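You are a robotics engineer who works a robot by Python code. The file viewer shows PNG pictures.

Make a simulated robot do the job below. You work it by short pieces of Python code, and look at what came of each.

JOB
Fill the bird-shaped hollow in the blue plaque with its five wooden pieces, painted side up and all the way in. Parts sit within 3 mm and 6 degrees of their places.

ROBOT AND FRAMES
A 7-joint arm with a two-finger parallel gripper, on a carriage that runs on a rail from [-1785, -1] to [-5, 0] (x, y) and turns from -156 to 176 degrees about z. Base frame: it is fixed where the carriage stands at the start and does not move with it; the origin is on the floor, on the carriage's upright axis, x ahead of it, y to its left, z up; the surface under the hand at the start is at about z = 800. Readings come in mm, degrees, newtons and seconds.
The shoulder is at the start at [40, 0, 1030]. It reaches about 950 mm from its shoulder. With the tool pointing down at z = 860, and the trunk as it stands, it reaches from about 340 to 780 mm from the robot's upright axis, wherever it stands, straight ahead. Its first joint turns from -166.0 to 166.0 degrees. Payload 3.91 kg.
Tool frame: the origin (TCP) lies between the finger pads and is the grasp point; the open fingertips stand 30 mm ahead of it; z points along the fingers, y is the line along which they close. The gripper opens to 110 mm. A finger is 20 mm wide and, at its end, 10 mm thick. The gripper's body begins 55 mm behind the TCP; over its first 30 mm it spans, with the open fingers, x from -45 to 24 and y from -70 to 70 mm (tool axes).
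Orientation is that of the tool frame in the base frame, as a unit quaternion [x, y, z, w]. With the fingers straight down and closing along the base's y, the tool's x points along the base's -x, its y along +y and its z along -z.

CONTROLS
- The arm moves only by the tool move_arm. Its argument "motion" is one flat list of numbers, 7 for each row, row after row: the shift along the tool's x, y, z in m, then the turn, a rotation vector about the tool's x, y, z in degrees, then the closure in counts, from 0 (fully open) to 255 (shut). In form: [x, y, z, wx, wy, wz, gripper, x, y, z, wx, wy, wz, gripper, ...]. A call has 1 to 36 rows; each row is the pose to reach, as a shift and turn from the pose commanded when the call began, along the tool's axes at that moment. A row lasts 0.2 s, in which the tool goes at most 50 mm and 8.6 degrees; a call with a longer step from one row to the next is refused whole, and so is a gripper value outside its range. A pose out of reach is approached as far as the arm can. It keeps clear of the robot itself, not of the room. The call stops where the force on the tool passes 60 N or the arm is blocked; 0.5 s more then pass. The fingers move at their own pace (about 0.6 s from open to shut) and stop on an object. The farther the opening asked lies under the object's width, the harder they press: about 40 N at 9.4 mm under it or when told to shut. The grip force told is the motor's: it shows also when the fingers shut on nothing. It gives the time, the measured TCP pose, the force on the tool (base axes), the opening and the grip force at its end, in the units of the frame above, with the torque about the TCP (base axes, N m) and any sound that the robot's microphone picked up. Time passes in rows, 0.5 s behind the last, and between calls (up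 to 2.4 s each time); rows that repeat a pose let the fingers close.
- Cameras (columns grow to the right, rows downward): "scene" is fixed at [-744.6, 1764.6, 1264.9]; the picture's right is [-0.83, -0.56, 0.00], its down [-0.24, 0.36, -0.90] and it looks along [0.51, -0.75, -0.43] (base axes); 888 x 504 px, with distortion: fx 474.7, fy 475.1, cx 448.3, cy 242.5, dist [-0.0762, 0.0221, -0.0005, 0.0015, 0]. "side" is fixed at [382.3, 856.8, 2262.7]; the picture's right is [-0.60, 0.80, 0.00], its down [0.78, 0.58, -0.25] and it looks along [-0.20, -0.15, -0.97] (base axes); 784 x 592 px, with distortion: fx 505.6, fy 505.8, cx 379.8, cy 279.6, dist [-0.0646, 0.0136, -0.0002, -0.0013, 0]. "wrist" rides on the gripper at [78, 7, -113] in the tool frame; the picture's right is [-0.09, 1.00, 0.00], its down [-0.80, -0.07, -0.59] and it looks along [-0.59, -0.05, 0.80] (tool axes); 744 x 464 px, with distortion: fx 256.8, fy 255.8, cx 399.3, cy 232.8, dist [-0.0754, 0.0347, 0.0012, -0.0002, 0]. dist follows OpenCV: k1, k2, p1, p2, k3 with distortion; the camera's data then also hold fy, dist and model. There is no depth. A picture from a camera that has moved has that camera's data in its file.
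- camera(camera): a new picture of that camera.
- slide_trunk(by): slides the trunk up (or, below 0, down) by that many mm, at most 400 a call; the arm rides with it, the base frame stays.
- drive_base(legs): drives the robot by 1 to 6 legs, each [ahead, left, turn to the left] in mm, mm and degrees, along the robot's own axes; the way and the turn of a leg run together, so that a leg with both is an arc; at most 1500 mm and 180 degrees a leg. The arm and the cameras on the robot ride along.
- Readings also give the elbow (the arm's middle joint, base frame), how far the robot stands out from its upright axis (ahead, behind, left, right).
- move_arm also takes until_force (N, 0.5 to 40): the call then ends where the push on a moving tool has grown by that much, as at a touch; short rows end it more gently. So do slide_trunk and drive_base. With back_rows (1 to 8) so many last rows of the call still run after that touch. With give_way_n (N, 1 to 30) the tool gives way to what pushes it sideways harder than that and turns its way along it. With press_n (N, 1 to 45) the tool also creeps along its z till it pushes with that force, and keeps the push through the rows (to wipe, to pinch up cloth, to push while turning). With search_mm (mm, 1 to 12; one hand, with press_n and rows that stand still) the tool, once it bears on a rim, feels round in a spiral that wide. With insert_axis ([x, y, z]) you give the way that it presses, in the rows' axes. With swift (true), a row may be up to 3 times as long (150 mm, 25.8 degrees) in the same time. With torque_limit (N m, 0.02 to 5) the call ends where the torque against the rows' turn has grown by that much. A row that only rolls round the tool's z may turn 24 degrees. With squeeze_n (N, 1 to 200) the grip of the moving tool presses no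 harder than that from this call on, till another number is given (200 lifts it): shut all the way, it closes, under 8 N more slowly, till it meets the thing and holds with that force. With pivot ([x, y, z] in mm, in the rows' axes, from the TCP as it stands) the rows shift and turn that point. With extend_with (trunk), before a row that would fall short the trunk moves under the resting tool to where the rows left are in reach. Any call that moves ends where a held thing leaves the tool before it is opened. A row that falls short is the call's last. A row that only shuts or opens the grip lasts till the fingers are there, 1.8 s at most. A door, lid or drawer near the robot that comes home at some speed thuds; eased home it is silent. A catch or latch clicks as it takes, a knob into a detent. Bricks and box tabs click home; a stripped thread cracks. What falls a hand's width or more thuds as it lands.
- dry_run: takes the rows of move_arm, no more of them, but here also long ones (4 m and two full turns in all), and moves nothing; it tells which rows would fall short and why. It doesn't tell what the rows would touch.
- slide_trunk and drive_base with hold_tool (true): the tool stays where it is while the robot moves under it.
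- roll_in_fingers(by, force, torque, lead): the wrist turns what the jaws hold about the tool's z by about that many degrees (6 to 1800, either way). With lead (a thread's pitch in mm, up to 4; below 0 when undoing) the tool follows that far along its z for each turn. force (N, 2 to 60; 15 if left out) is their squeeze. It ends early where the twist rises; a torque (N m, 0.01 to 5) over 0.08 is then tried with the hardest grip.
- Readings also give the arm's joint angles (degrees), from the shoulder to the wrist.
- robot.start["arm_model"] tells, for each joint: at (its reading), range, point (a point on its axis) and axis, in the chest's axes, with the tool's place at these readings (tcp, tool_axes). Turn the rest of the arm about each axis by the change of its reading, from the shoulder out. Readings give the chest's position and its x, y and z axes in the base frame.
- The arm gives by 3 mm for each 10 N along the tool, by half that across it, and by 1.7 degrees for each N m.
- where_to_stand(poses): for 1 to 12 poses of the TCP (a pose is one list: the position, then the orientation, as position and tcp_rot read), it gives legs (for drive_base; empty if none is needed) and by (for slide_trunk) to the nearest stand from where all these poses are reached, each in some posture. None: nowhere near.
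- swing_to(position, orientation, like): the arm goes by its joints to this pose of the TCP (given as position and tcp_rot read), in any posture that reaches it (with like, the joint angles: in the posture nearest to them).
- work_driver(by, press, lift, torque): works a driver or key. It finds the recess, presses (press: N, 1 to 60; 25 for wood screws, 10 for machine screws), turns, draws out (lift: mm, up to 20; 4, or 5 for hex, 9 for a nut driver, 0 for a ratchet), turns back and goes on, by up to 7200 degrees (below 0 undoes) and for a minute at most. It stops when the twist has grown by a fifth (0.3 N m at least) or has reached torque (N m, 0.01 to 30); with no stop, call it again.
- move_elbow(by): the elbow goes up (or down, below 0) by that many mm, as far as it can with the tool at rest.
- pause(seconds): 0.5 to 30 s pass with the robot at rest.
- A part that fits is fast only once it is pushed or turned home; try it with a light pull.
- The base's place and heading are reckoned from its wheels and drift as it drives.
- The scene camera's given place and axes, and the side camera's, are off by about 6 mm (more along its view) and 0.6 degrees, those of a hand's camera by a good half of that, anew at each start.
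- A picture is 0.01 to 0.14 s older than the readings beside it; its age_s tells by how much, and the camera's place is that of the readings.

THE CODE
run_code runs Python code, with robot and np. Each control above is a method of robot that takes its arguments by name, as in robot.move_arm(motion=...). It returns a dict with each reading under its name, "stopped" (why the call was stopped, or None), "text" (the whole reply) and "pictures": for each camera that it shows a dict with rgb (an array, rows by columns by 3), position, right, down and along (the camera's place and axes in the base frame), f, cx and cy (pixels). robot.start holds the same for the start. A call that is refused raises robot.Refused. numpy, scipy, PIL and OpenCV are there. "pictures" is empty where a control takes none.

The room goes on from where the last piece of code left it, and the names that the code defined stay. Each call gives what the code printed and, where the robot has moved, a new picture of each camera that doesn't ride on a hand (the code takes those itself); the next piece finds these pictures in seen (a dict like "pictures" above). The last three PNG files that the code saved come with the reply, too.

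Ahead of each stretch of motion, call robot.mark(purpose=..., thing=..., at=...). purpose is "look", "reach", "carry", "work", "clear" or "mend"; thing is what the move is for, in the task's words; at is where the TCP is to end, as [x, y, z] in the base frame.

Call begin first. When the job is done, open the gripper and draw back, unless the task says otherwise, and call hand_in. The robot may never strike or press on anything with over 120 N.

Request:
begin()

```text
The code runs in /workdir/runs/start0.
clock: 0.0
position: [394.5, 300.4, 1047.6]
tcp_rot: [0.0, 1.0, 0.001, -0.001]
contact_force: [-0.5, -0.3, -0.1]
ft_torque: [-0.01, 0.01, -0.02]
finger_gap: 110.3
finger_force: 0.1
joint angles: [-23.6, 14.9, 19.8, 104.1, -5.7, 62.0, 45.4]
elbow: [155.9, 66.1, 1387.5]
trunk travel left (down, up): [-475.0, 115.0]
robot x, y, heading: [-1.5, 0.7, -0.1]
stands out: [451.0, 1994.0, 371.0, 209.0]
chest position: [0.6, 0.4, 1030.1]
chest axes: [[1.0, 0.0, 0.0], [0.0, 1.0, 0.0], [0.0, 0.0, 1.0]]
at 0 s; pictures: scene, side
```

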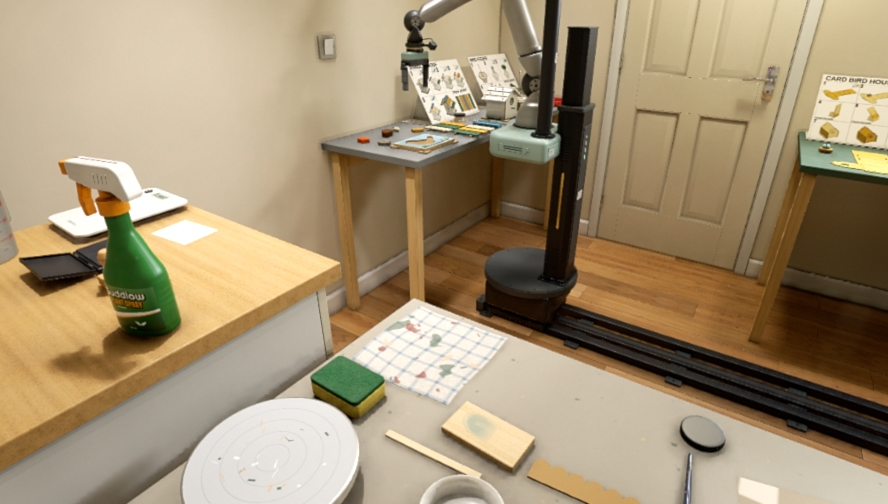

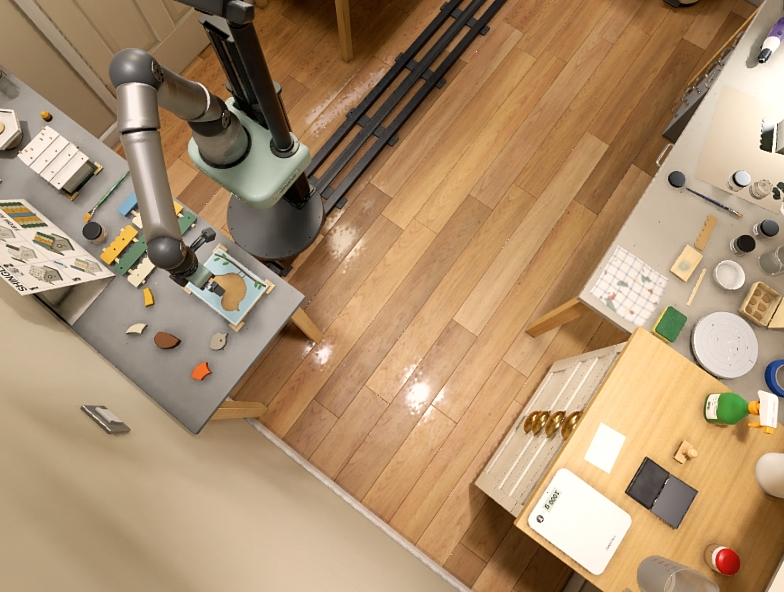

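```python
import numpy as np, cv2
from PIL import Image
print(robot.start.keys())
print(robot.start['arm_model'])
r=robot.camera(camera='wrist')
print(r['text'])
p=r['pictures']['wrist']
print({k:v for k,v in p.items() if k!='rgb'})
W0=p
Image.fromarray(p['rgb']).resize((1488,928),Image.LANCZOS).save('w0.png')
s=robot.start['pictures']['side']
print({k:v for k,v in s.items() if k!='rgb'})
Image.fromarray(s['rgb'][220:400,110:310]).resize((1200,1080),Image.LANCZOS).save('s0.png')
s=robot.start['pictures']['scene']
Image.fromarray(s['rgb'][90:190,320:520]).resize((1400,700),Image.LANCZOS).save('c0.png')
```

```text
dict_keys(['stopped', 'text', 'clock', 'position', 'tcp_rot', 'contact_force', 'ft_torque', 'finger_gap', 'finger_force', 'joint angles', 'elbow', 'trunk travel left (down, up)', 'robot x, y, heading', 'stands out', 'chest position', 'chest axes', 'pictures', 'arm_model'])
{'at': [-23.56, 14.89, 19.83, 104.06, -5.67, 62.01, 45.45], 'range': [[-164.0, 164.0], [-84.0, 118.0], [-147.0, 147.0], [2.0, 147.0], [-164.0, 164.0], [-115.0, 115.0], [-172.0, 172.0]], 'point': [[40.0, 0.0, -160.0], [40.0, 0.0, 0.0], [66.8, 11.7, 110.2], [155.9, 64.5, 358.1], [242.3, 147.0, 337.3], [394.0, 301.0, 222.4], [394.0, 301.0, 152.4]], 'axis': [[0.0, 0.0, -1.0], [-0.3998, 0.9166, 0.0], [0.2355, 0.1027, 0.9664], [-0.6765, 0.7312, 0.0871], [0.6196, 0.6292, -0.4692], [-0.7125, 0.7016, -0.0001], [0.0001, -0.0001, -1.0]], 'slides': [False, False, False, False, False, False, False], 'tcp': [394.0, 301.0, 17.4], 'tool_axes': [[-1.0, 0.0001, -0.0001], [0.0001, 1.0, -0.0001], [0.0001, -0.0001, -1.0]]}
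taken
{'position': array([ 316.5,  308. , 1160.8]), 'right': array([ 0.0882,  0.9961, -0.0019]), 'down': array([ 0.8014, -0.0698,  0.5941]), 'along': array([ 0.5917, -0.0539, -0.8044]), 'f': 256.8, 'cx': 399.3, 'cy': 232.8, 'fy': 255.8, 'dist': array([-0.0754,  0.0347,  0.0012, -0.0002,  0.    ]), 'model': 'radial', 'age_s': 0.026}
{'position': array([ 382.3,  856.8, 2262.7]), 'right': array([-0.597 ,  0.8022,  0.    ]), 'down': array([ 0.7776,  0.5786, -0.2461]), 'along': array([-0.1974, -0.1469, -0.9693]), 'f': 505.6, 'cx': 379.8, 'cy': 279.6, 'fy': 505.8, 'dist': array([-0.0646,  0.0136, -0.0002, -0.0013,  0.    ]), 'model': 'radial', 'age_s': 0.091}
at 0 s; pictures: w0.png, s0.png, c0.png
```

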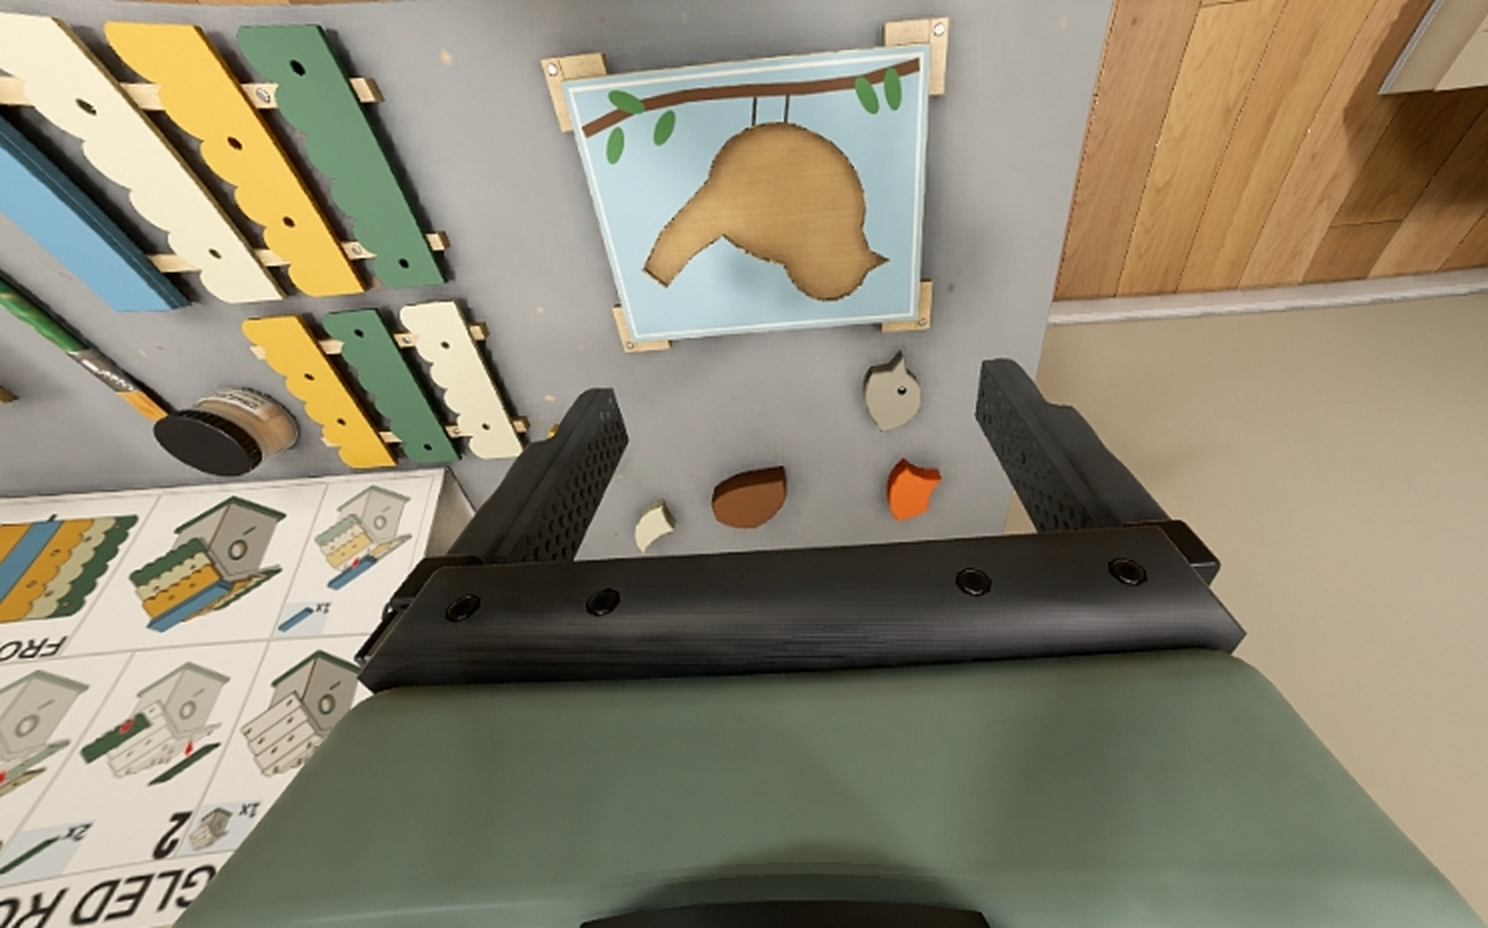

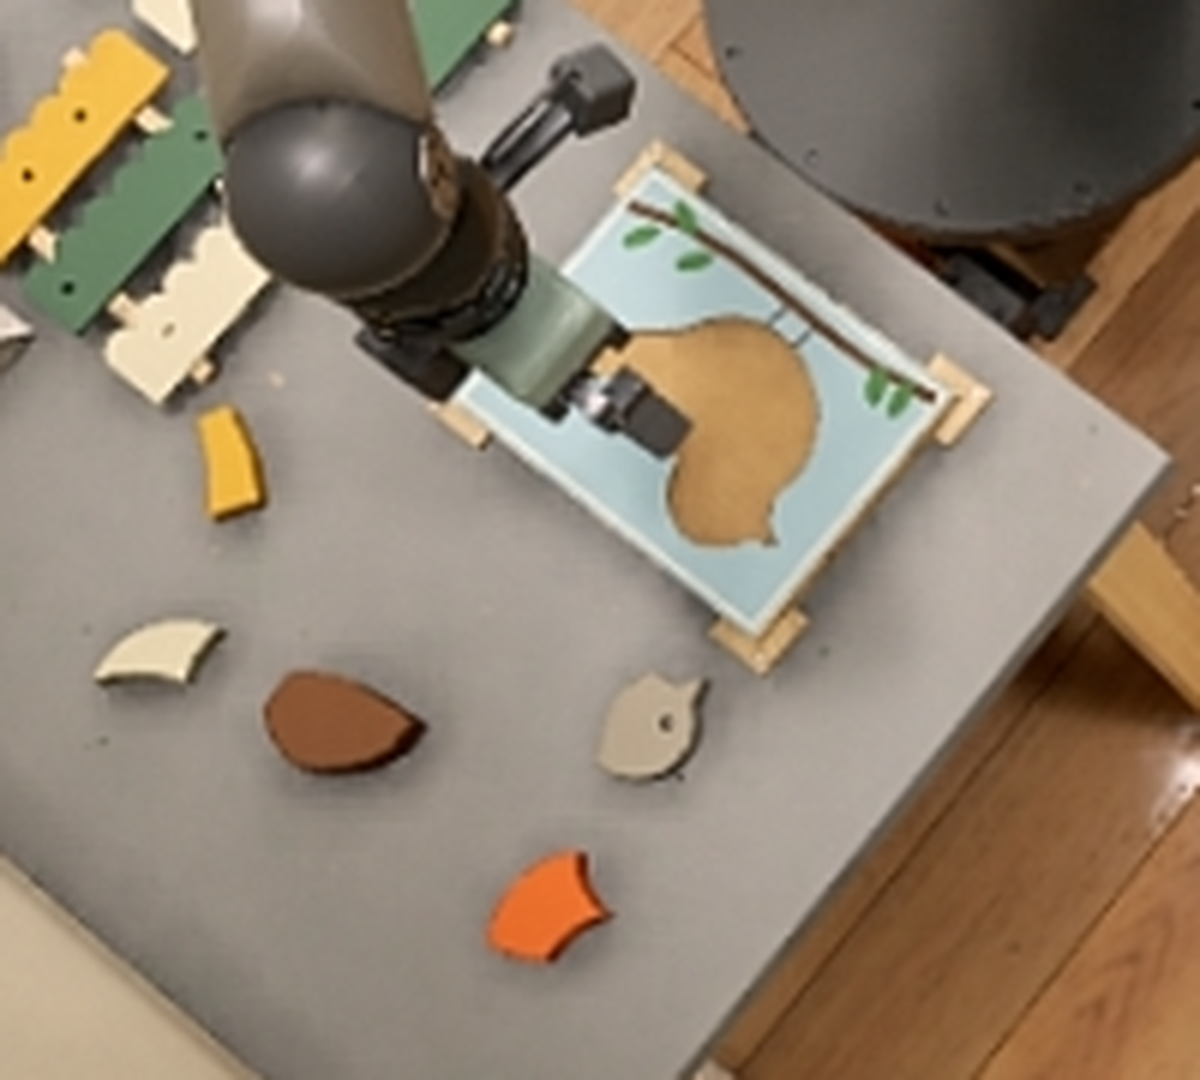

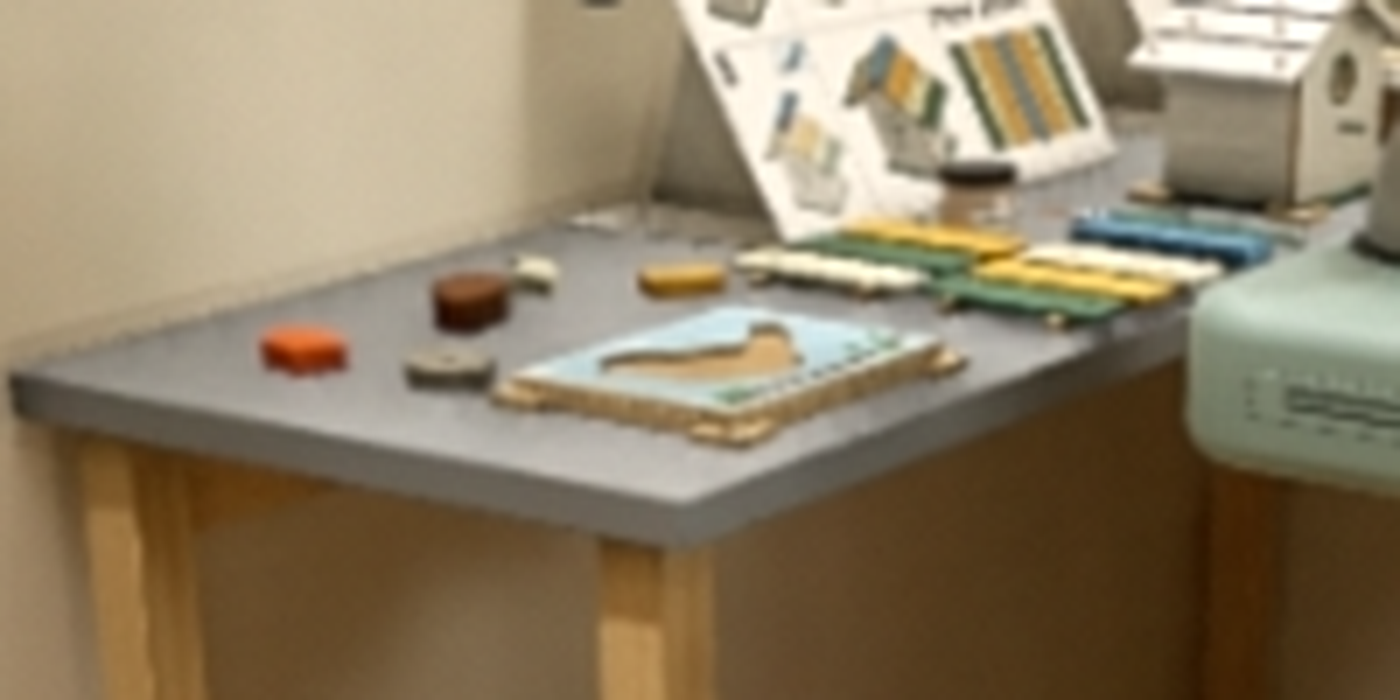

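```python
from scipy.spatial.transform import Rotation as Rot
def Kmat(p): return np.array([[p['f'],0,p['cx']],[0,p['fy'],p['cy']],[0,0,1.]])
def Rc(p):
    R=np.array([p['right'],p['down'],p['along']],float)
    u,s,vt=np.linalg.svd(R); return u@vt
def proj(p,P):
    P=np.asarray(P,float); sh=P.shape[:-1]
    c=(P.reshape(-1,3)-p['position'])@Rc(p).T
    x=c[:,0]/c[:,2]; y=c[:,1]/c[:,2]
    k1,k2,p1,p2,k3=p['dist']; r2=x*x+y*y
    d=1+k1*r2+k2*r2*r2+k3*r2**3
    xd=x*d+2*p1*x*y+p2*(r2+2*x*x); yd=y*d+p1*(r2+2*y*y)+2*p2*x*y
    return np.stack([p['f']*xd+p['cx'],p['fy']*yd+p['cy']],-1).reshape(sh+(2,))
def rays(p,uv):
    uv=np.asarray(uv,float).reshape(-1,1,2)
    n=cv2.undistortPointsIter(uv,Kmat(p),np.array(p['dist'],float),None,None,(cv2.TERM_CRITERIA_COUNT|cv2.TERM_CRITERIA_EPS,50,1e-9)).reshape(-1,2)
    d=np.c_[n,np.ones(len(n))]@Rc(p)
    return d/np.linalg.norm(d,axis=1)[:,None]
def onz(p,uv,z):
    d=rays(p,uv); t=(z-p['position'][2])/d[:,2]
    return p['position']+d*t[:,None]
def rect(p,z,x0,x1,y0,y1,s=4,interp=cv2.INTER_CUBIC):
    # rows: x increasing downward ; cols: y increasing rightwards  (top view, not mirrored)
    xs=x0+(np.arange(int((x1-x0)*s)))/s; ys=y0+(np.arange(int((y1-y0)*s)))/s
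    X,Y=np.meshgrid(xs,ys,indexing='ij')
    uv=proj(p,np.stack([X,Y,np.full_like(X,z)],-1)).astype(np.float32)
    return cv2.remap(p['rgb'],uv[...,0],uv[...,1],interp)
def grid(im,x0,y0,s,step=20):
    im=im.copy(); H,Wd=im.shape[:2]
    for x in np.arange(np.ceil(x0/step)*step,x0+H/s,step):
        r=int((x-x0)*s); cv2.line(im,(0,r),(12,r),(255,0,0),1); cv2.putText(im,str(int(x)),(14,r+4),0,0.4,(255,0,0),1)
        for y in np.arange(np.ceil(y0/step)*step,y0+Wd/s,step):
            cv2.circle(im,(int((y-y0)*s),r),1,(255,0,0),-1)
    for y in np.arange(np.ceil(y0/step)*step,y0+Wd/s,step):
        c=int((y-y0)*s); cv2.putText(im,str(int(y)),(c-12,12),0,0.4,(255,0,0),1)
    return im
def save(im,n): Image.fromarray(im).save(n)
S0=robot.start['pictures']['side']; C0=robot.start['pictures']['scene']
save(grid(rect(W0,814,240,740,100,480,2.4),240,100,2.4),'a.png')
save(grid(rect(S0,814,240,740,100,480,2.4),240,100,2.4),'b.png')
```

```text
at 0 s; pictures: a.png, b.png
```

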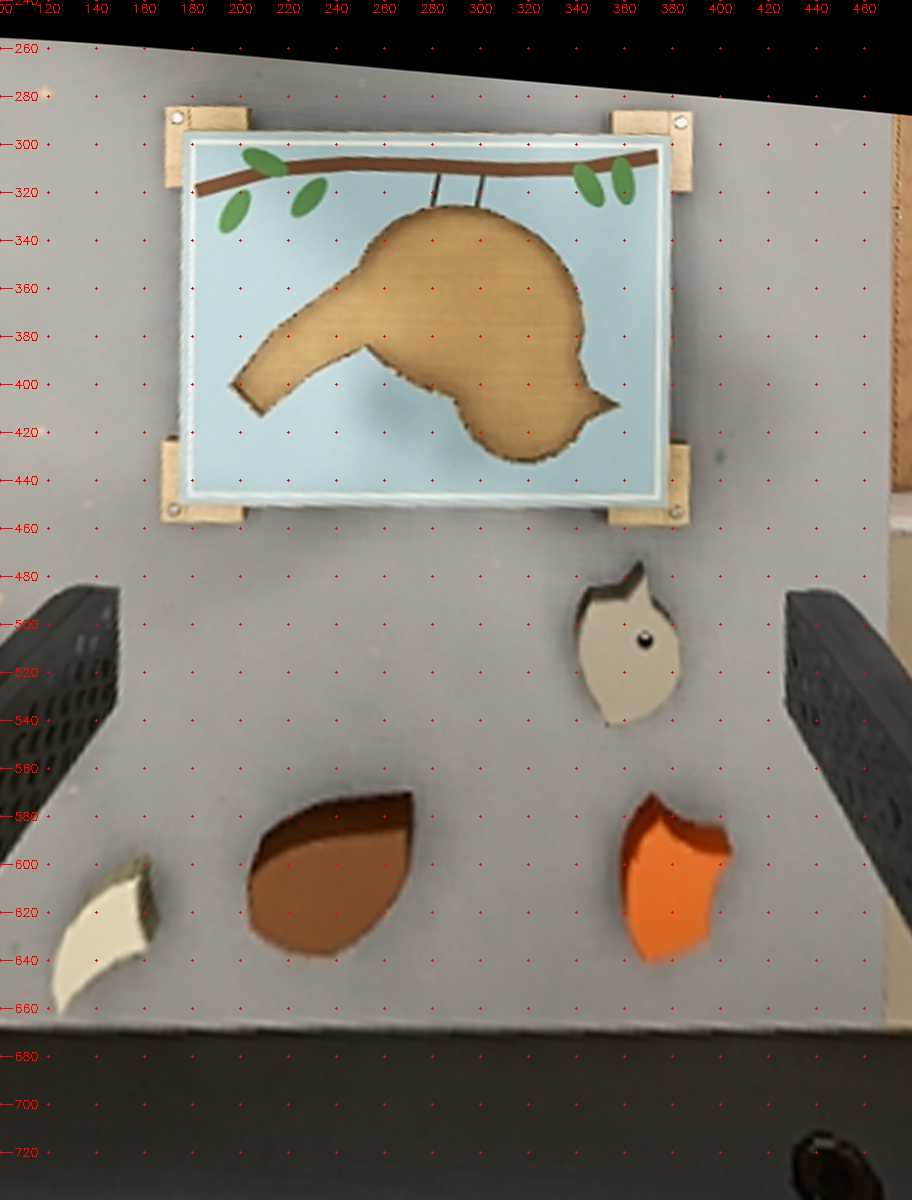

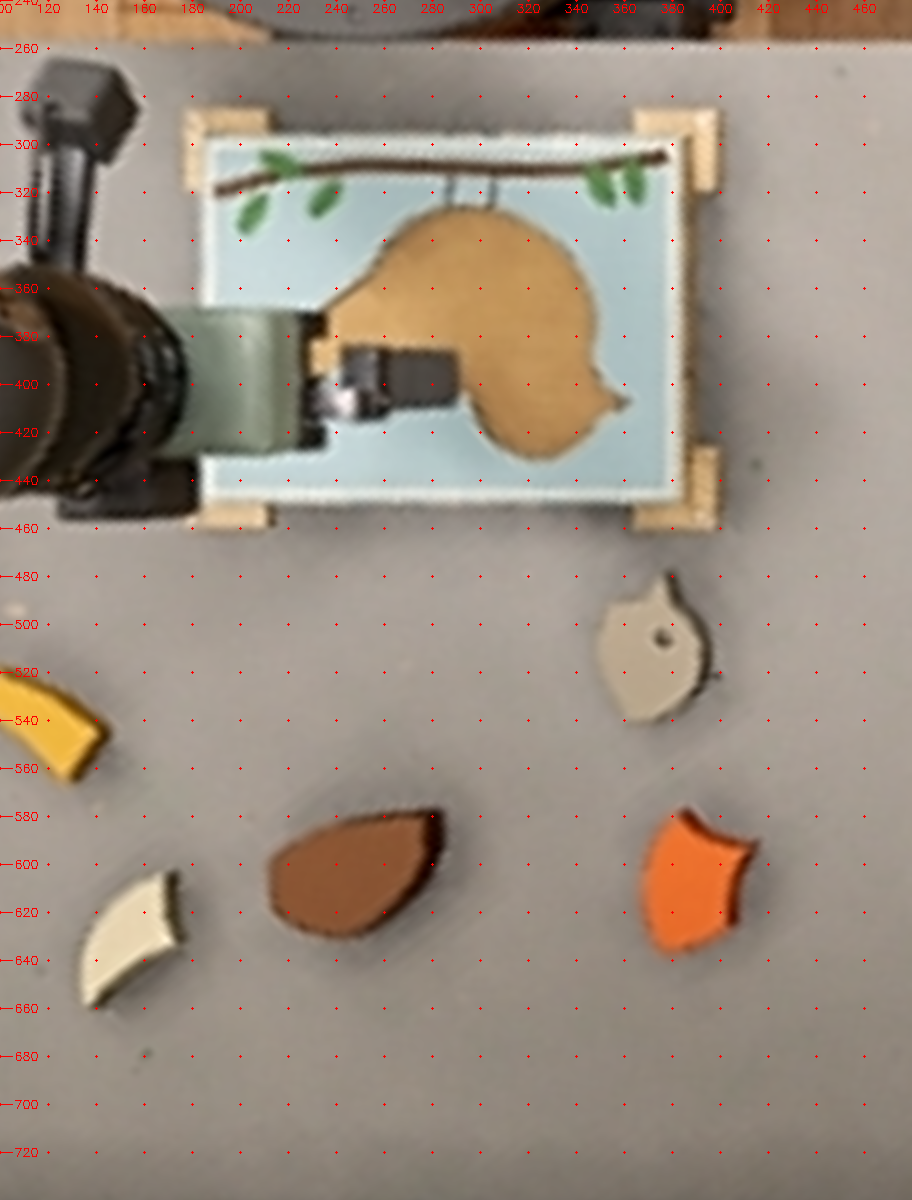

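```python
save(grid(rect(W0,812,460,680,100,420,4.5),460,100,4.5,10),'a.png')
save(grid(rect(W0,812,280,465,160,400,6),280,160,6,10),'b.png')
save(grid(rect(S0,812,470,680,60,430,4),470,60,4,10),'c.png')
```

```text
at 0 s; pictures: a.png, b.png, c.png
```

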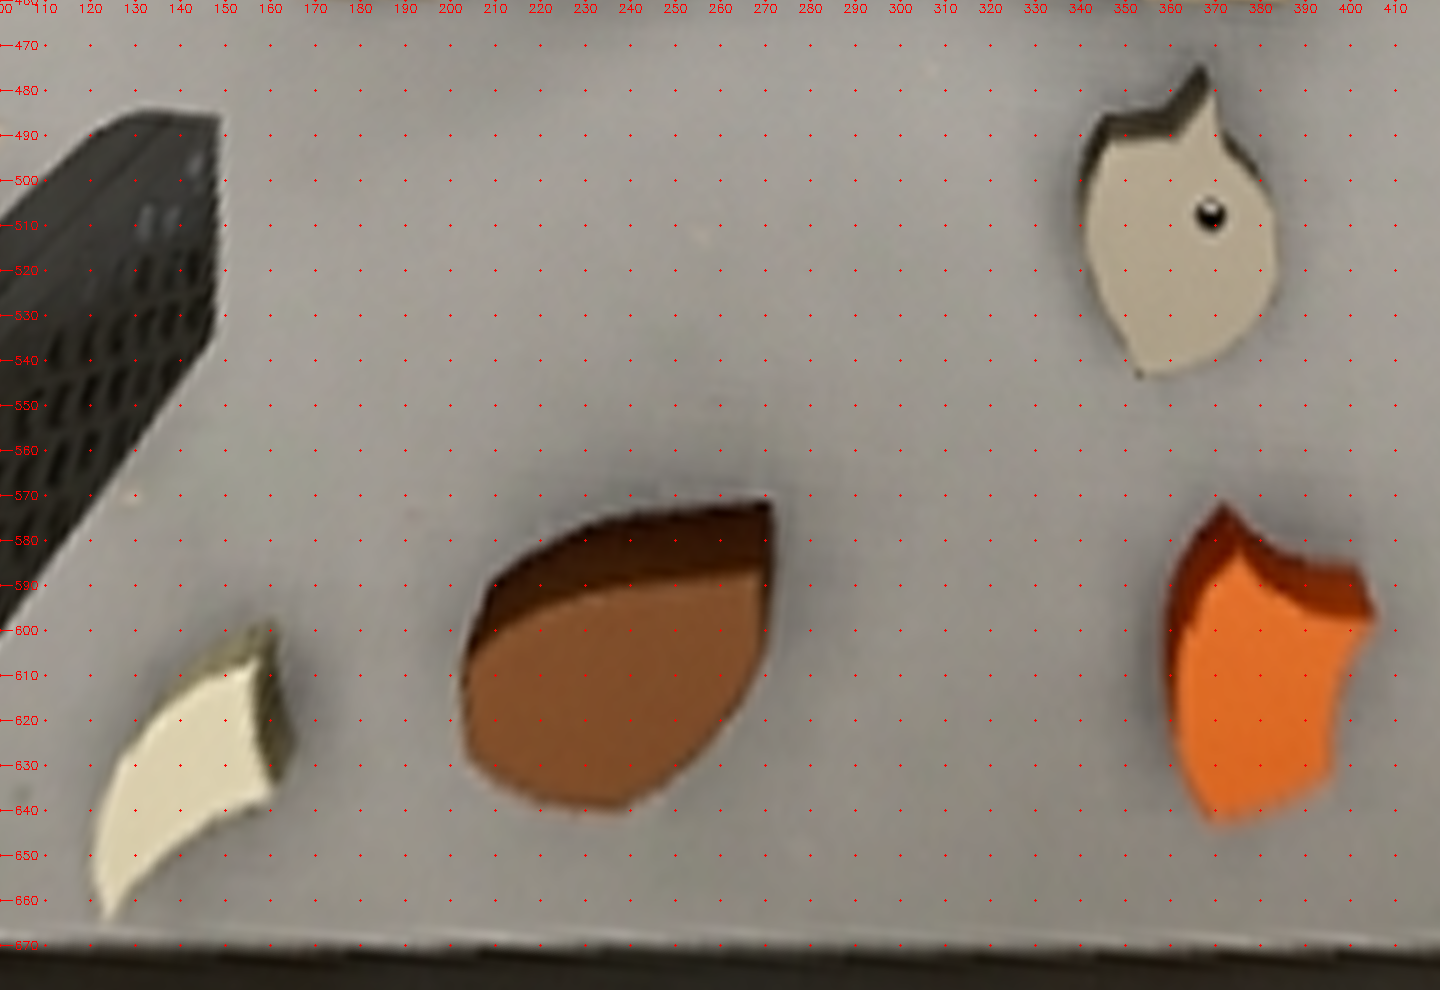

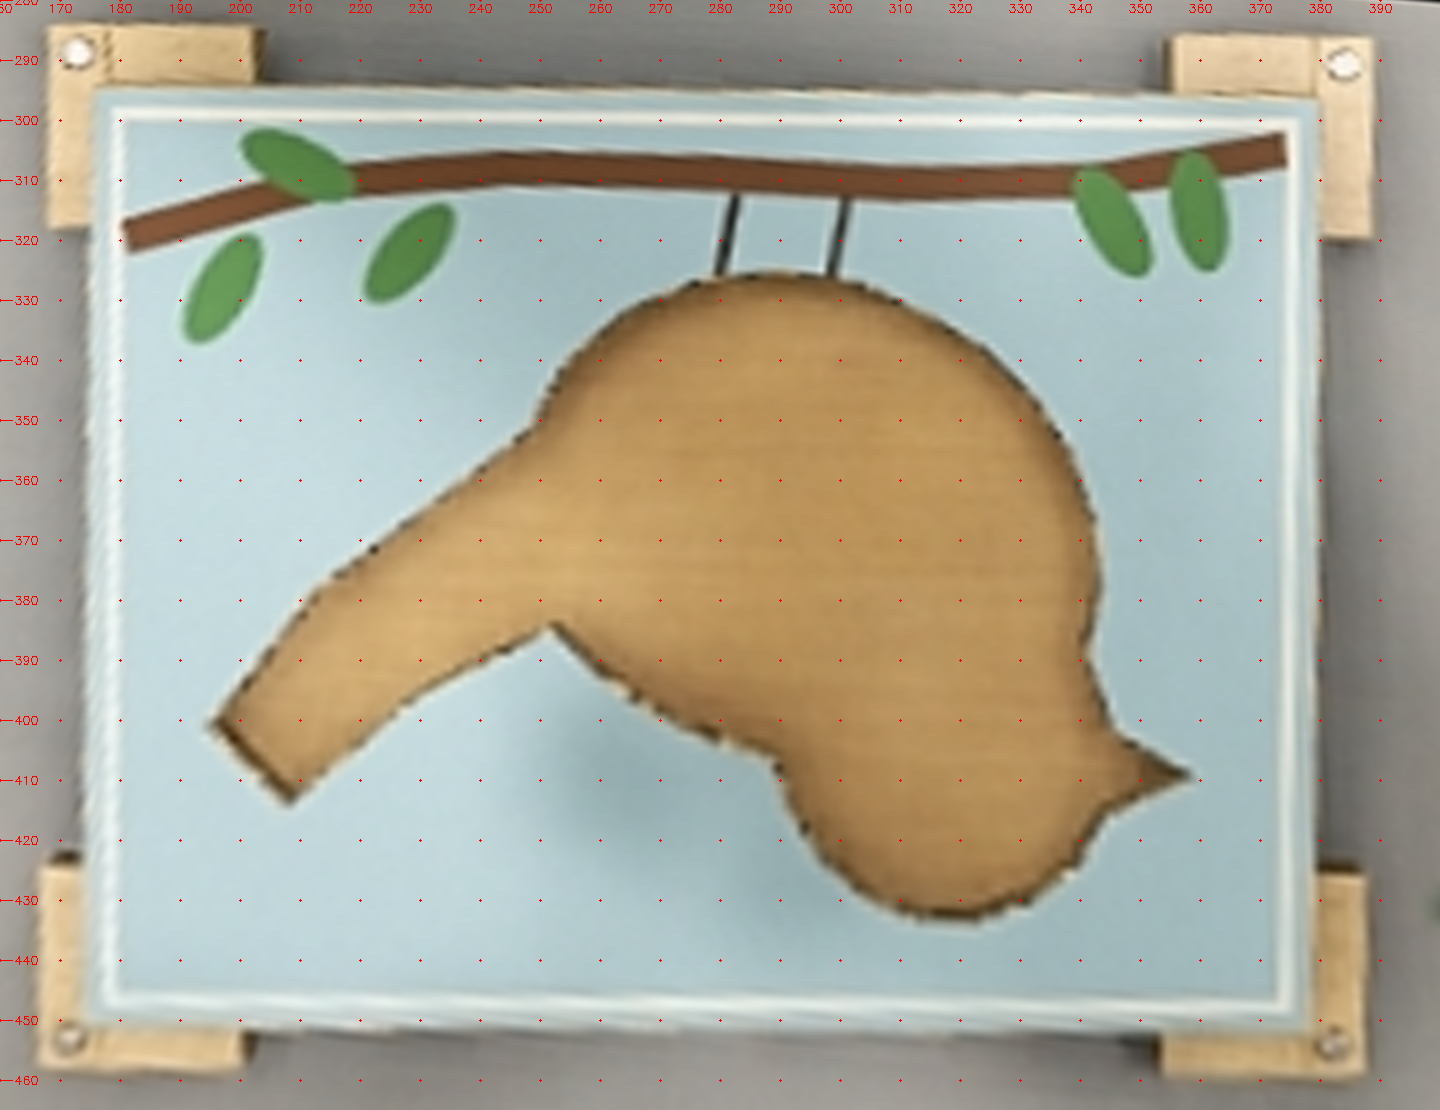

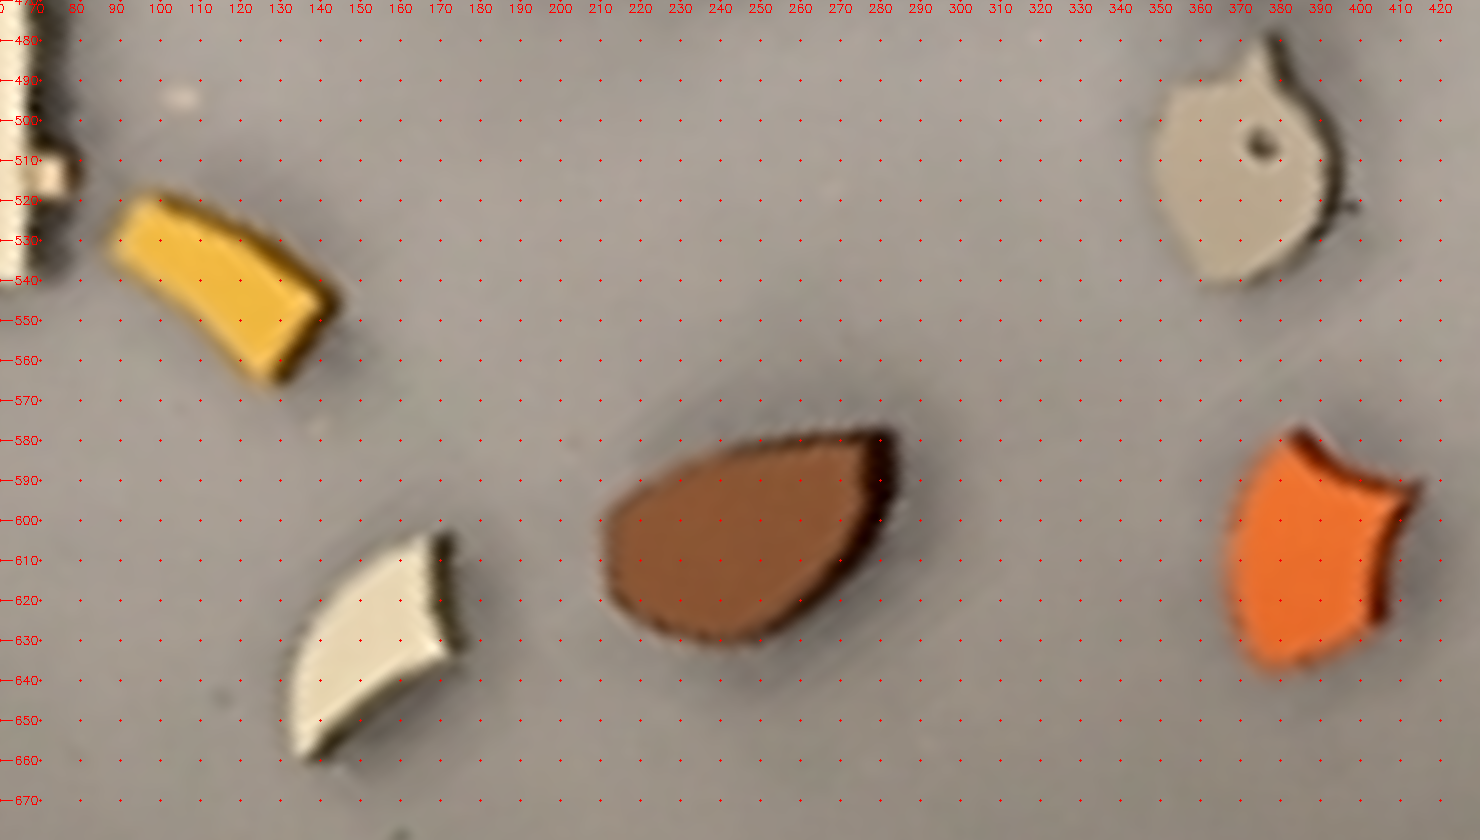

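```python
def seg(p,z,box,seed,tol,s=6,refs=None):
    x0,x1,y0,y1=box
    im=rect(p,z,x0,x1,y0,y1,s)
    lab=cv2.cvtColor(im,cv2.COLOR_RGB2LAB).astype(float)
    r,c=int((seed[0]-x0)*s),int((seed[1]-y0)*s)
    ref=lab[r-8:r+8,c-8:c+8].reshape(-1,3).mean(0)
    d=np.linalg.norm((lab-ref)*np.array([0.5,1,1]),axis=2)
    m=(d<tol).astype(np.uint8)
    m=cv2.morphologyEx(m,cv2.MORPH_OPEN,np.ones((5,5),np.uint8))
    n,l=cv2.connectedComponents(m); m=(l==l[r,c]).astype(np.uint8)
    cs,_=cv2.findContours(m,cv2.RETR_EXTERNAL,cv2.CHAIN_APPROX_NONE); cc=max(cs,key=len)[:,0]
    vis=im.copy(); cv2.polylines(vis,[cc],True,(0,0,255),1)
    return np.c_[x0+cc[:,1]/s,y0+cc[:,0]/s],vis
O={};V=[]
O['head'],v=seg(W0,813,(465,555,320,400),(525,360),9);V.append(v)
O['breast'],v=seg(W0,813,(560,650,340,420),(615,380),24);V.append(v)
O['wing'],v=seg(W0,820,(560,650,195,280),(610,235),14);V.append(v)
O['belly'],v=seg(W0,813,(580,670,105,185),(630,145),16);V.append(v)
O['tail'],v=seg(S0,813,(500,590,75,155),(540,115),26);V.append(v)
im=rect(W0,818,300,450,180,380,6); lab=cv2.cvtColor(im,cv2.COLOR_RGB2LAB).astype(float)
m=(lab[...,2]>136).astype(np.uint8); m=cv2.morphologyEx(m,cv2.MORPH_OPEN,np.ones((7,7),np.uint8))
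n,l=cv2.connectedComponents(m); m=(l==l[70*6,110*6]).astype(np.uint8)
cc=max(cv2.findContours(m,cv2.RETR_EXTERNAL,cv2.CHAIN_APPROX_NONE)[0],key=len)[:,0]
HOL=np.c_[300+cc[:,1]/6,180+cc[:,0]/6]
cv2.polylines(im,[cc],True,(0,0,255),1); save(im,'b.png')
save(np.hstack(V[:3]),'a.png');save(np.hstack(V[3:]),'c.png')
area=lambda c: cv2.contourArea(c.astype(np.float32))
print({k:area(v) for k,v in O.items()},sum(area(v) for v in O.values()),area(HOL))
```

```text
{'head': 1712.6250152569264, 'breast': 1570.6666158046573, 'wing': 2378.0417264313437, 'belly': 1044.1666844673455, 'tail': 976.1943870105315} 7681.694428970804 8944.319441057043
at 0 s; pictures: b.png, a.png, c.png
```

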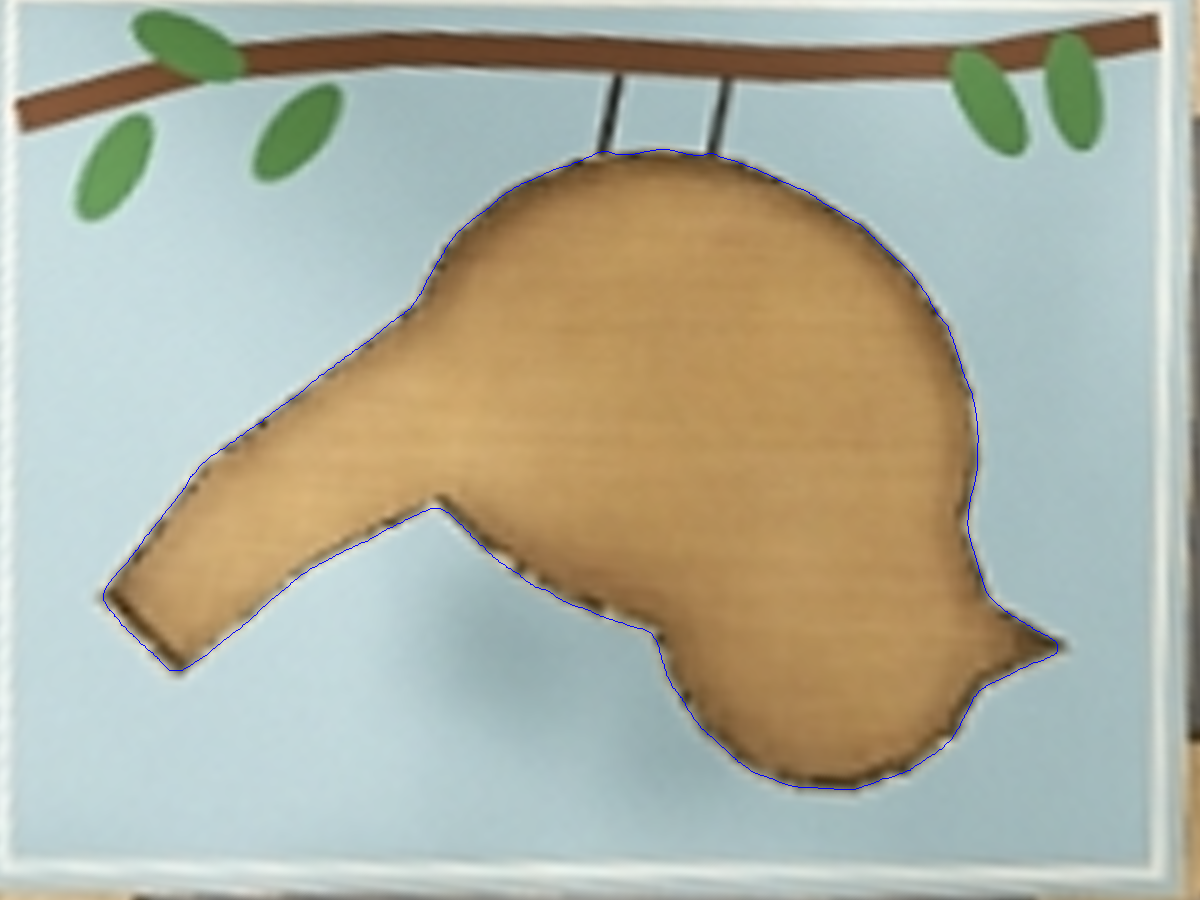

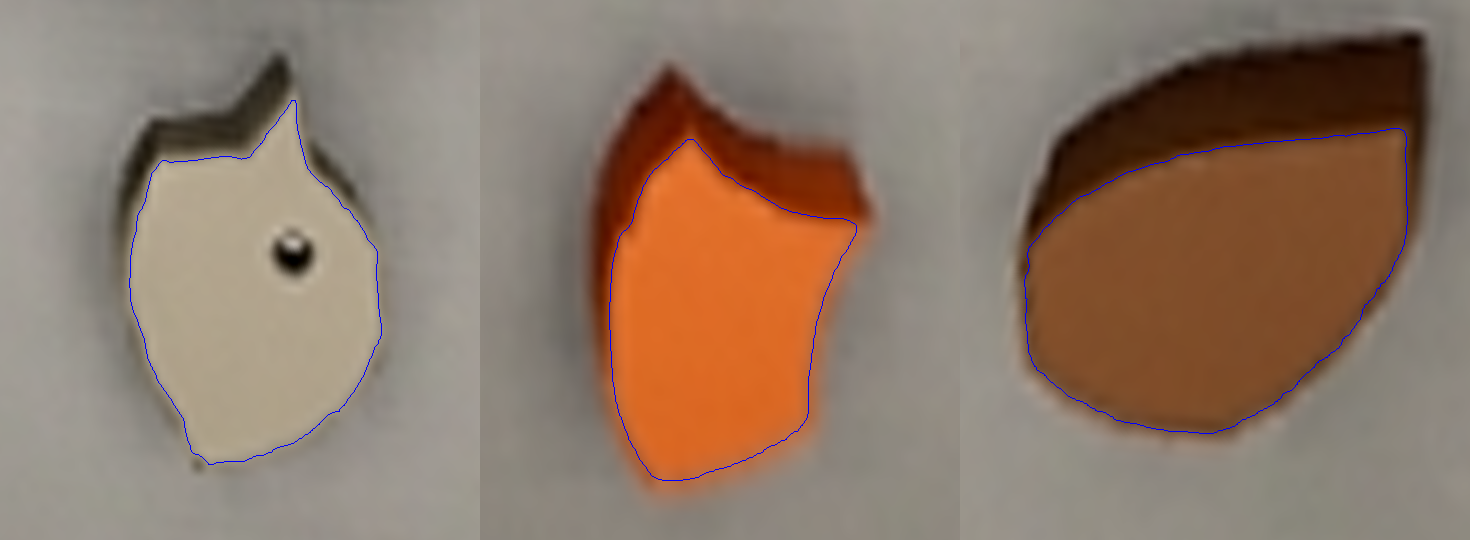

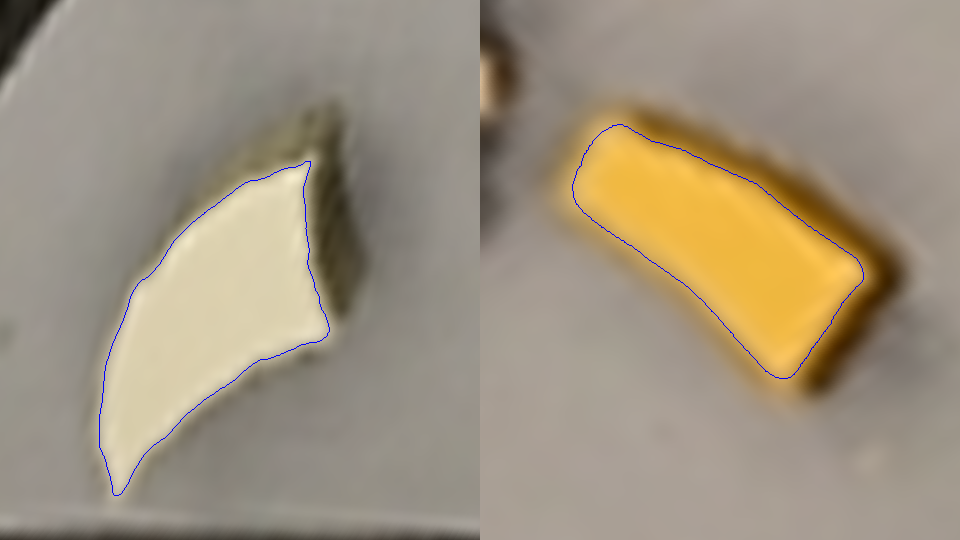

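```python
from scipy import ndimage as ndi, optimize as opt
def resamp(c,step=1.0):
    c=np.vstack([c,c[:1]]); d=np.r_[0,np.cumsum(np.linalg.norm(np.diff(c,axis=0),axis=1))]
    t=np.arange(0,d[-1],step); return np.c_[np.interp(t,d,c[:,0]),np.interp(t,d,c[:,1])]
def cent(c):
    M=cv2.moments((c-c.mean(0)).astype(np.float32)); return c.mean(0)+np.array([M['m10'],M['m01']])/M['m00']
class SDF:
    def __init__(s,c,res=8,pad=40):
        s.o=c.min(0)-pad; s.res=res; sh=((c.max(0)+pad-s.o)*res).astype(int)
        m=np.zeros(sh,np.uint8); cv2.fillPoly(m,[np.round((c-s.o)[:,::-1]*res*16).astype(np.int32)],1,shift=4)
        s.d=(ndi.distance_transform_edt(1-m)-ndi.distance_transform_edt(m))/res
        s.d=ndi.gaussian_filter(s.d,1)+0.3/res
    def __call__(s,P): return ndi.map_coordinates(s.d,((P-s.o)*s.res).T,order=1,mode='nearest')
def R2(a): a=np.radians(a); return np.array([[np.cos(a),-np.sin(a)],[np.sin(a),np.cos(a)]])
names=['head','breast','belly','wing','tail']
CEN={k:cent(O[k]) for k in names}; LOC={k:resamp(O[k]-CEN[k],1.5) for k in names}; SD={k:SDF(O[k]-CEN[k],4) for k in names}; SH=SDF(HOL,4)
def res(x,gap=2.0,ks=names):
    x=x.reshape(-1,3); out=[]
    P={k:LOC[k]@R2(x[i,2]).T+x[i,:2] for i,k in enumerate(ks)}
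    for i,k in enumerate(ks):
        out.append(np.maximum(0,SH(P[k])+gap))
        for j,l in enumerate(ks):
            if j!=i: out.append(0.7*np.maximum(0,gap-SD[l]((P[k]-x[j,:2])@R2(x[j,2]))))
    return np.concatenate(out)
rng=np.random.default_rng(0); sols=[]
for it in range(24):
    x0=np.array([[408,318,-90],[360,320,rng.choice([-160,180,-130])],[340,278,rng.choice([-60,-30,-90])],[375,280,it*15],[388,222,rng.choice([90,70,110])]],float)
    r=opt.least_squares(res,x0.ravel(),max_nfev=40,diff_step=None); sols.append((r.cost,r.x))
sols.sort(key=lambda t:t[0]); print([(round(c),np.round(x[2::3])) for c,x in sols[:8]])
COL={'head':(170,160,140),'breast':(230,110,40),'belly':(240,230,190),'wing':(130,75,40),'tail':(240,185,60)}
def draw(x,s=6,shapes=None):
    x=x.reshape(-1,3); im=rect(W0,818,300,450,180,380,s)
    for i,k in enumerate(names):
        P=(shapes or LOC)[k]@R2(x[i,2]).T+x[i,:2]
        cv2.fillPoly(im,[np.round((P-[300,180])[:,::-1]*s).astype(np.int32)],COL[k])
    return grid(im,300,180,s,10)
save(draw(sols[0][1]),'a.png'); print(sols[0][1].reshape(-1,3).round(1),CEN)
```

```text
[(13, array([-79., 211., -45., 126.,  75.])), (13, array([ -79., -149.,  -45.,  126.,   75.])), (13, array([ -79., -149.,  -45.,  126.,   75.])), (13, array([ -79., -149.,  -45.,  126.,   75.])), (13, array([ -79., -149.,  -45.,  126.,   75.])), (13, array([-79., 211., -45., 126.,  75.])), (13, array([ -79., -149.,  -45.,  126.,   75.])), (13, array([ -79., -149.,  -45.,  126.,   75.]))]
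[[407.8 319.9 -79.3]
 [363.4 320.1 211.3]
 [339.9 283.6 -44.9]
 [374.2 275.1 126.1]
 [386.9 223.8  74.6]] {'head': array([514.31839879, 362.09102617]), 'breast': array([612.80728672, 379.10809966]), 'belly': array([632.52865271, 139.94822438]), 'wing': array([606.06566204, 237.43889887]), 'tail': array([540.46785427, 114.93912333])}
at 0 s; pictures: a.png
```

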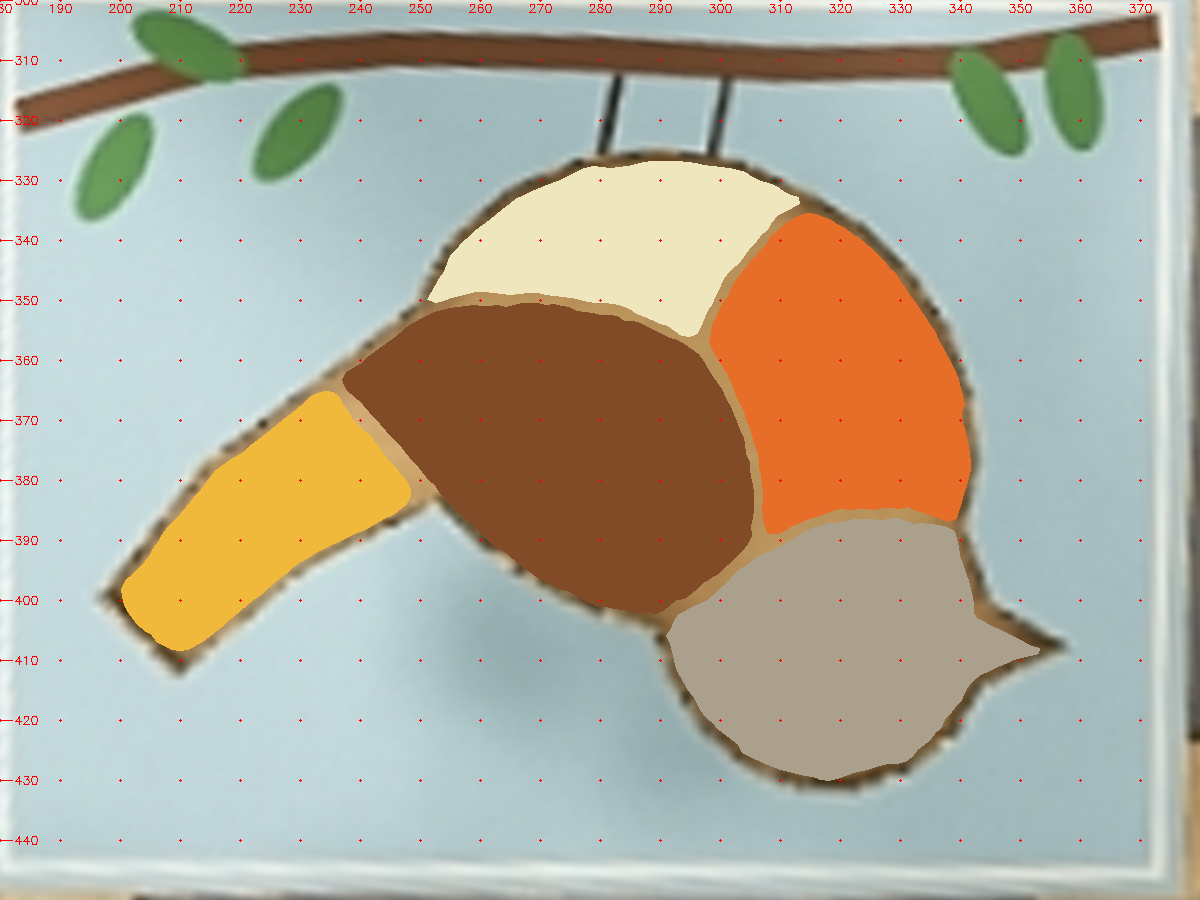

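```python
X0=sols[0][1].reshape(-1,3).copy()
st=robot.start
Rt0=Rot.from_quat(st['tcp_rot']).as_matrix(); p0=np.array(st['position'])
print('cam in tool',Rt0.T@(W0['position']-p0), (Rc(W0)@Rt0).round(4))
def zoom(p,u0,v0,w,h,s,pts=None,polys=None):
    M=np.array([[s,0,-u0*s],[0,s,-v0*s]],float)
    im=cv2.warpAffine(p['rgb'],M,(int(w*s),int(h*s)),flags=cv2.INTER_CUBIC)
    if pts is not None:
        for q in (np.asarray(pts)-[u0,v0])*s: cv2.circle(im,(int(round(q[0])),int(round(q[1]))),2,(255,0,0),-1)
    for pl in polys or []:
        cv2.polylines(im,[np.round((np.asarray(pl)-[u0,v0])*s*16).astype(np.int32)],True,(255,0,255),1,cv2.LINE_AA,4)
    return im
def gam(im,g=0.55): return (255*(im/255.)**g).astype(np.uint8)
F=np.array([[sx*10,sy*y,z] for sx in(-1,1) for sy in(-1,1) for y in (55.1,65.1) for z in (30,0)])
uv=proj(W0,F@Rt0.T+p0)
save(np.hstack([gam(zoom(W0,240,170,90,120,8,uv)),gam(zoom(W0,470,165,90,120,8,uv))]),'a.png')
print(np.c_[F,uv].round(1))
print('card corner',onz(W0,[[222,235],[0,248]],800), 'shingle',onz(W0,[[262,226],[228,151]],812))
print('side: card',onz(S0,[[115,277],[72,326]],800))
```

```text
cam in tool [  78.22622835    7.82622835 -113.02834754] [[-0.0882  0.9961  0.0037]
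 [-0.8002 -0.0686 -0.5958]
 [-0.5933 -0.0555  0.8031]]
[[-10.  -55.1  30.  318.1 217.5]
 [-10.  -55.1   0.  304.8 245.9]
 [-10.  -65.1  30.  303.8 218.6]
 [-10.  -65.1   0.  288.3 247. ]
 [-10.   55.1  30.  484.9 205.3]
 [-10.   55.1   0.  499.2 232.9]
 [-10.   65.1  30.  500.4 204.3]
 [-10.   65.1   0.  517.2 231.6]
 [ 10.  -55.1  30.  309.5 190.9]
 [ 10.  -55.1   0.  293.4 217. ]
 [ 10.  -65.1  30.  294.3 192.3]
 [ 10.  -65.1   0.  275.7 218.5]
 [ 10.   55.1  30.  488.3 176.8]
 [ 10.   55.1   0.  504.7 201.5]
 [ 10.   65.1  30.  504.9 175.7]
 [ 10.   65.1   0.  524.3 200.2]]
card corner [[ 558.59979659  -36.73390266  800.        ]
 [ 551.89887813 -435.45221378  800.        ]] shingle [[538.44942666  54.82916361 812.        ]
 [409.05419111  57.67600453 812.        ]]
side: card [[557.63756597 -14.35563105 800.        ]
 [746.10496787 -15.02495449 800.        ]]
at 0 s; pictures: a.png
```

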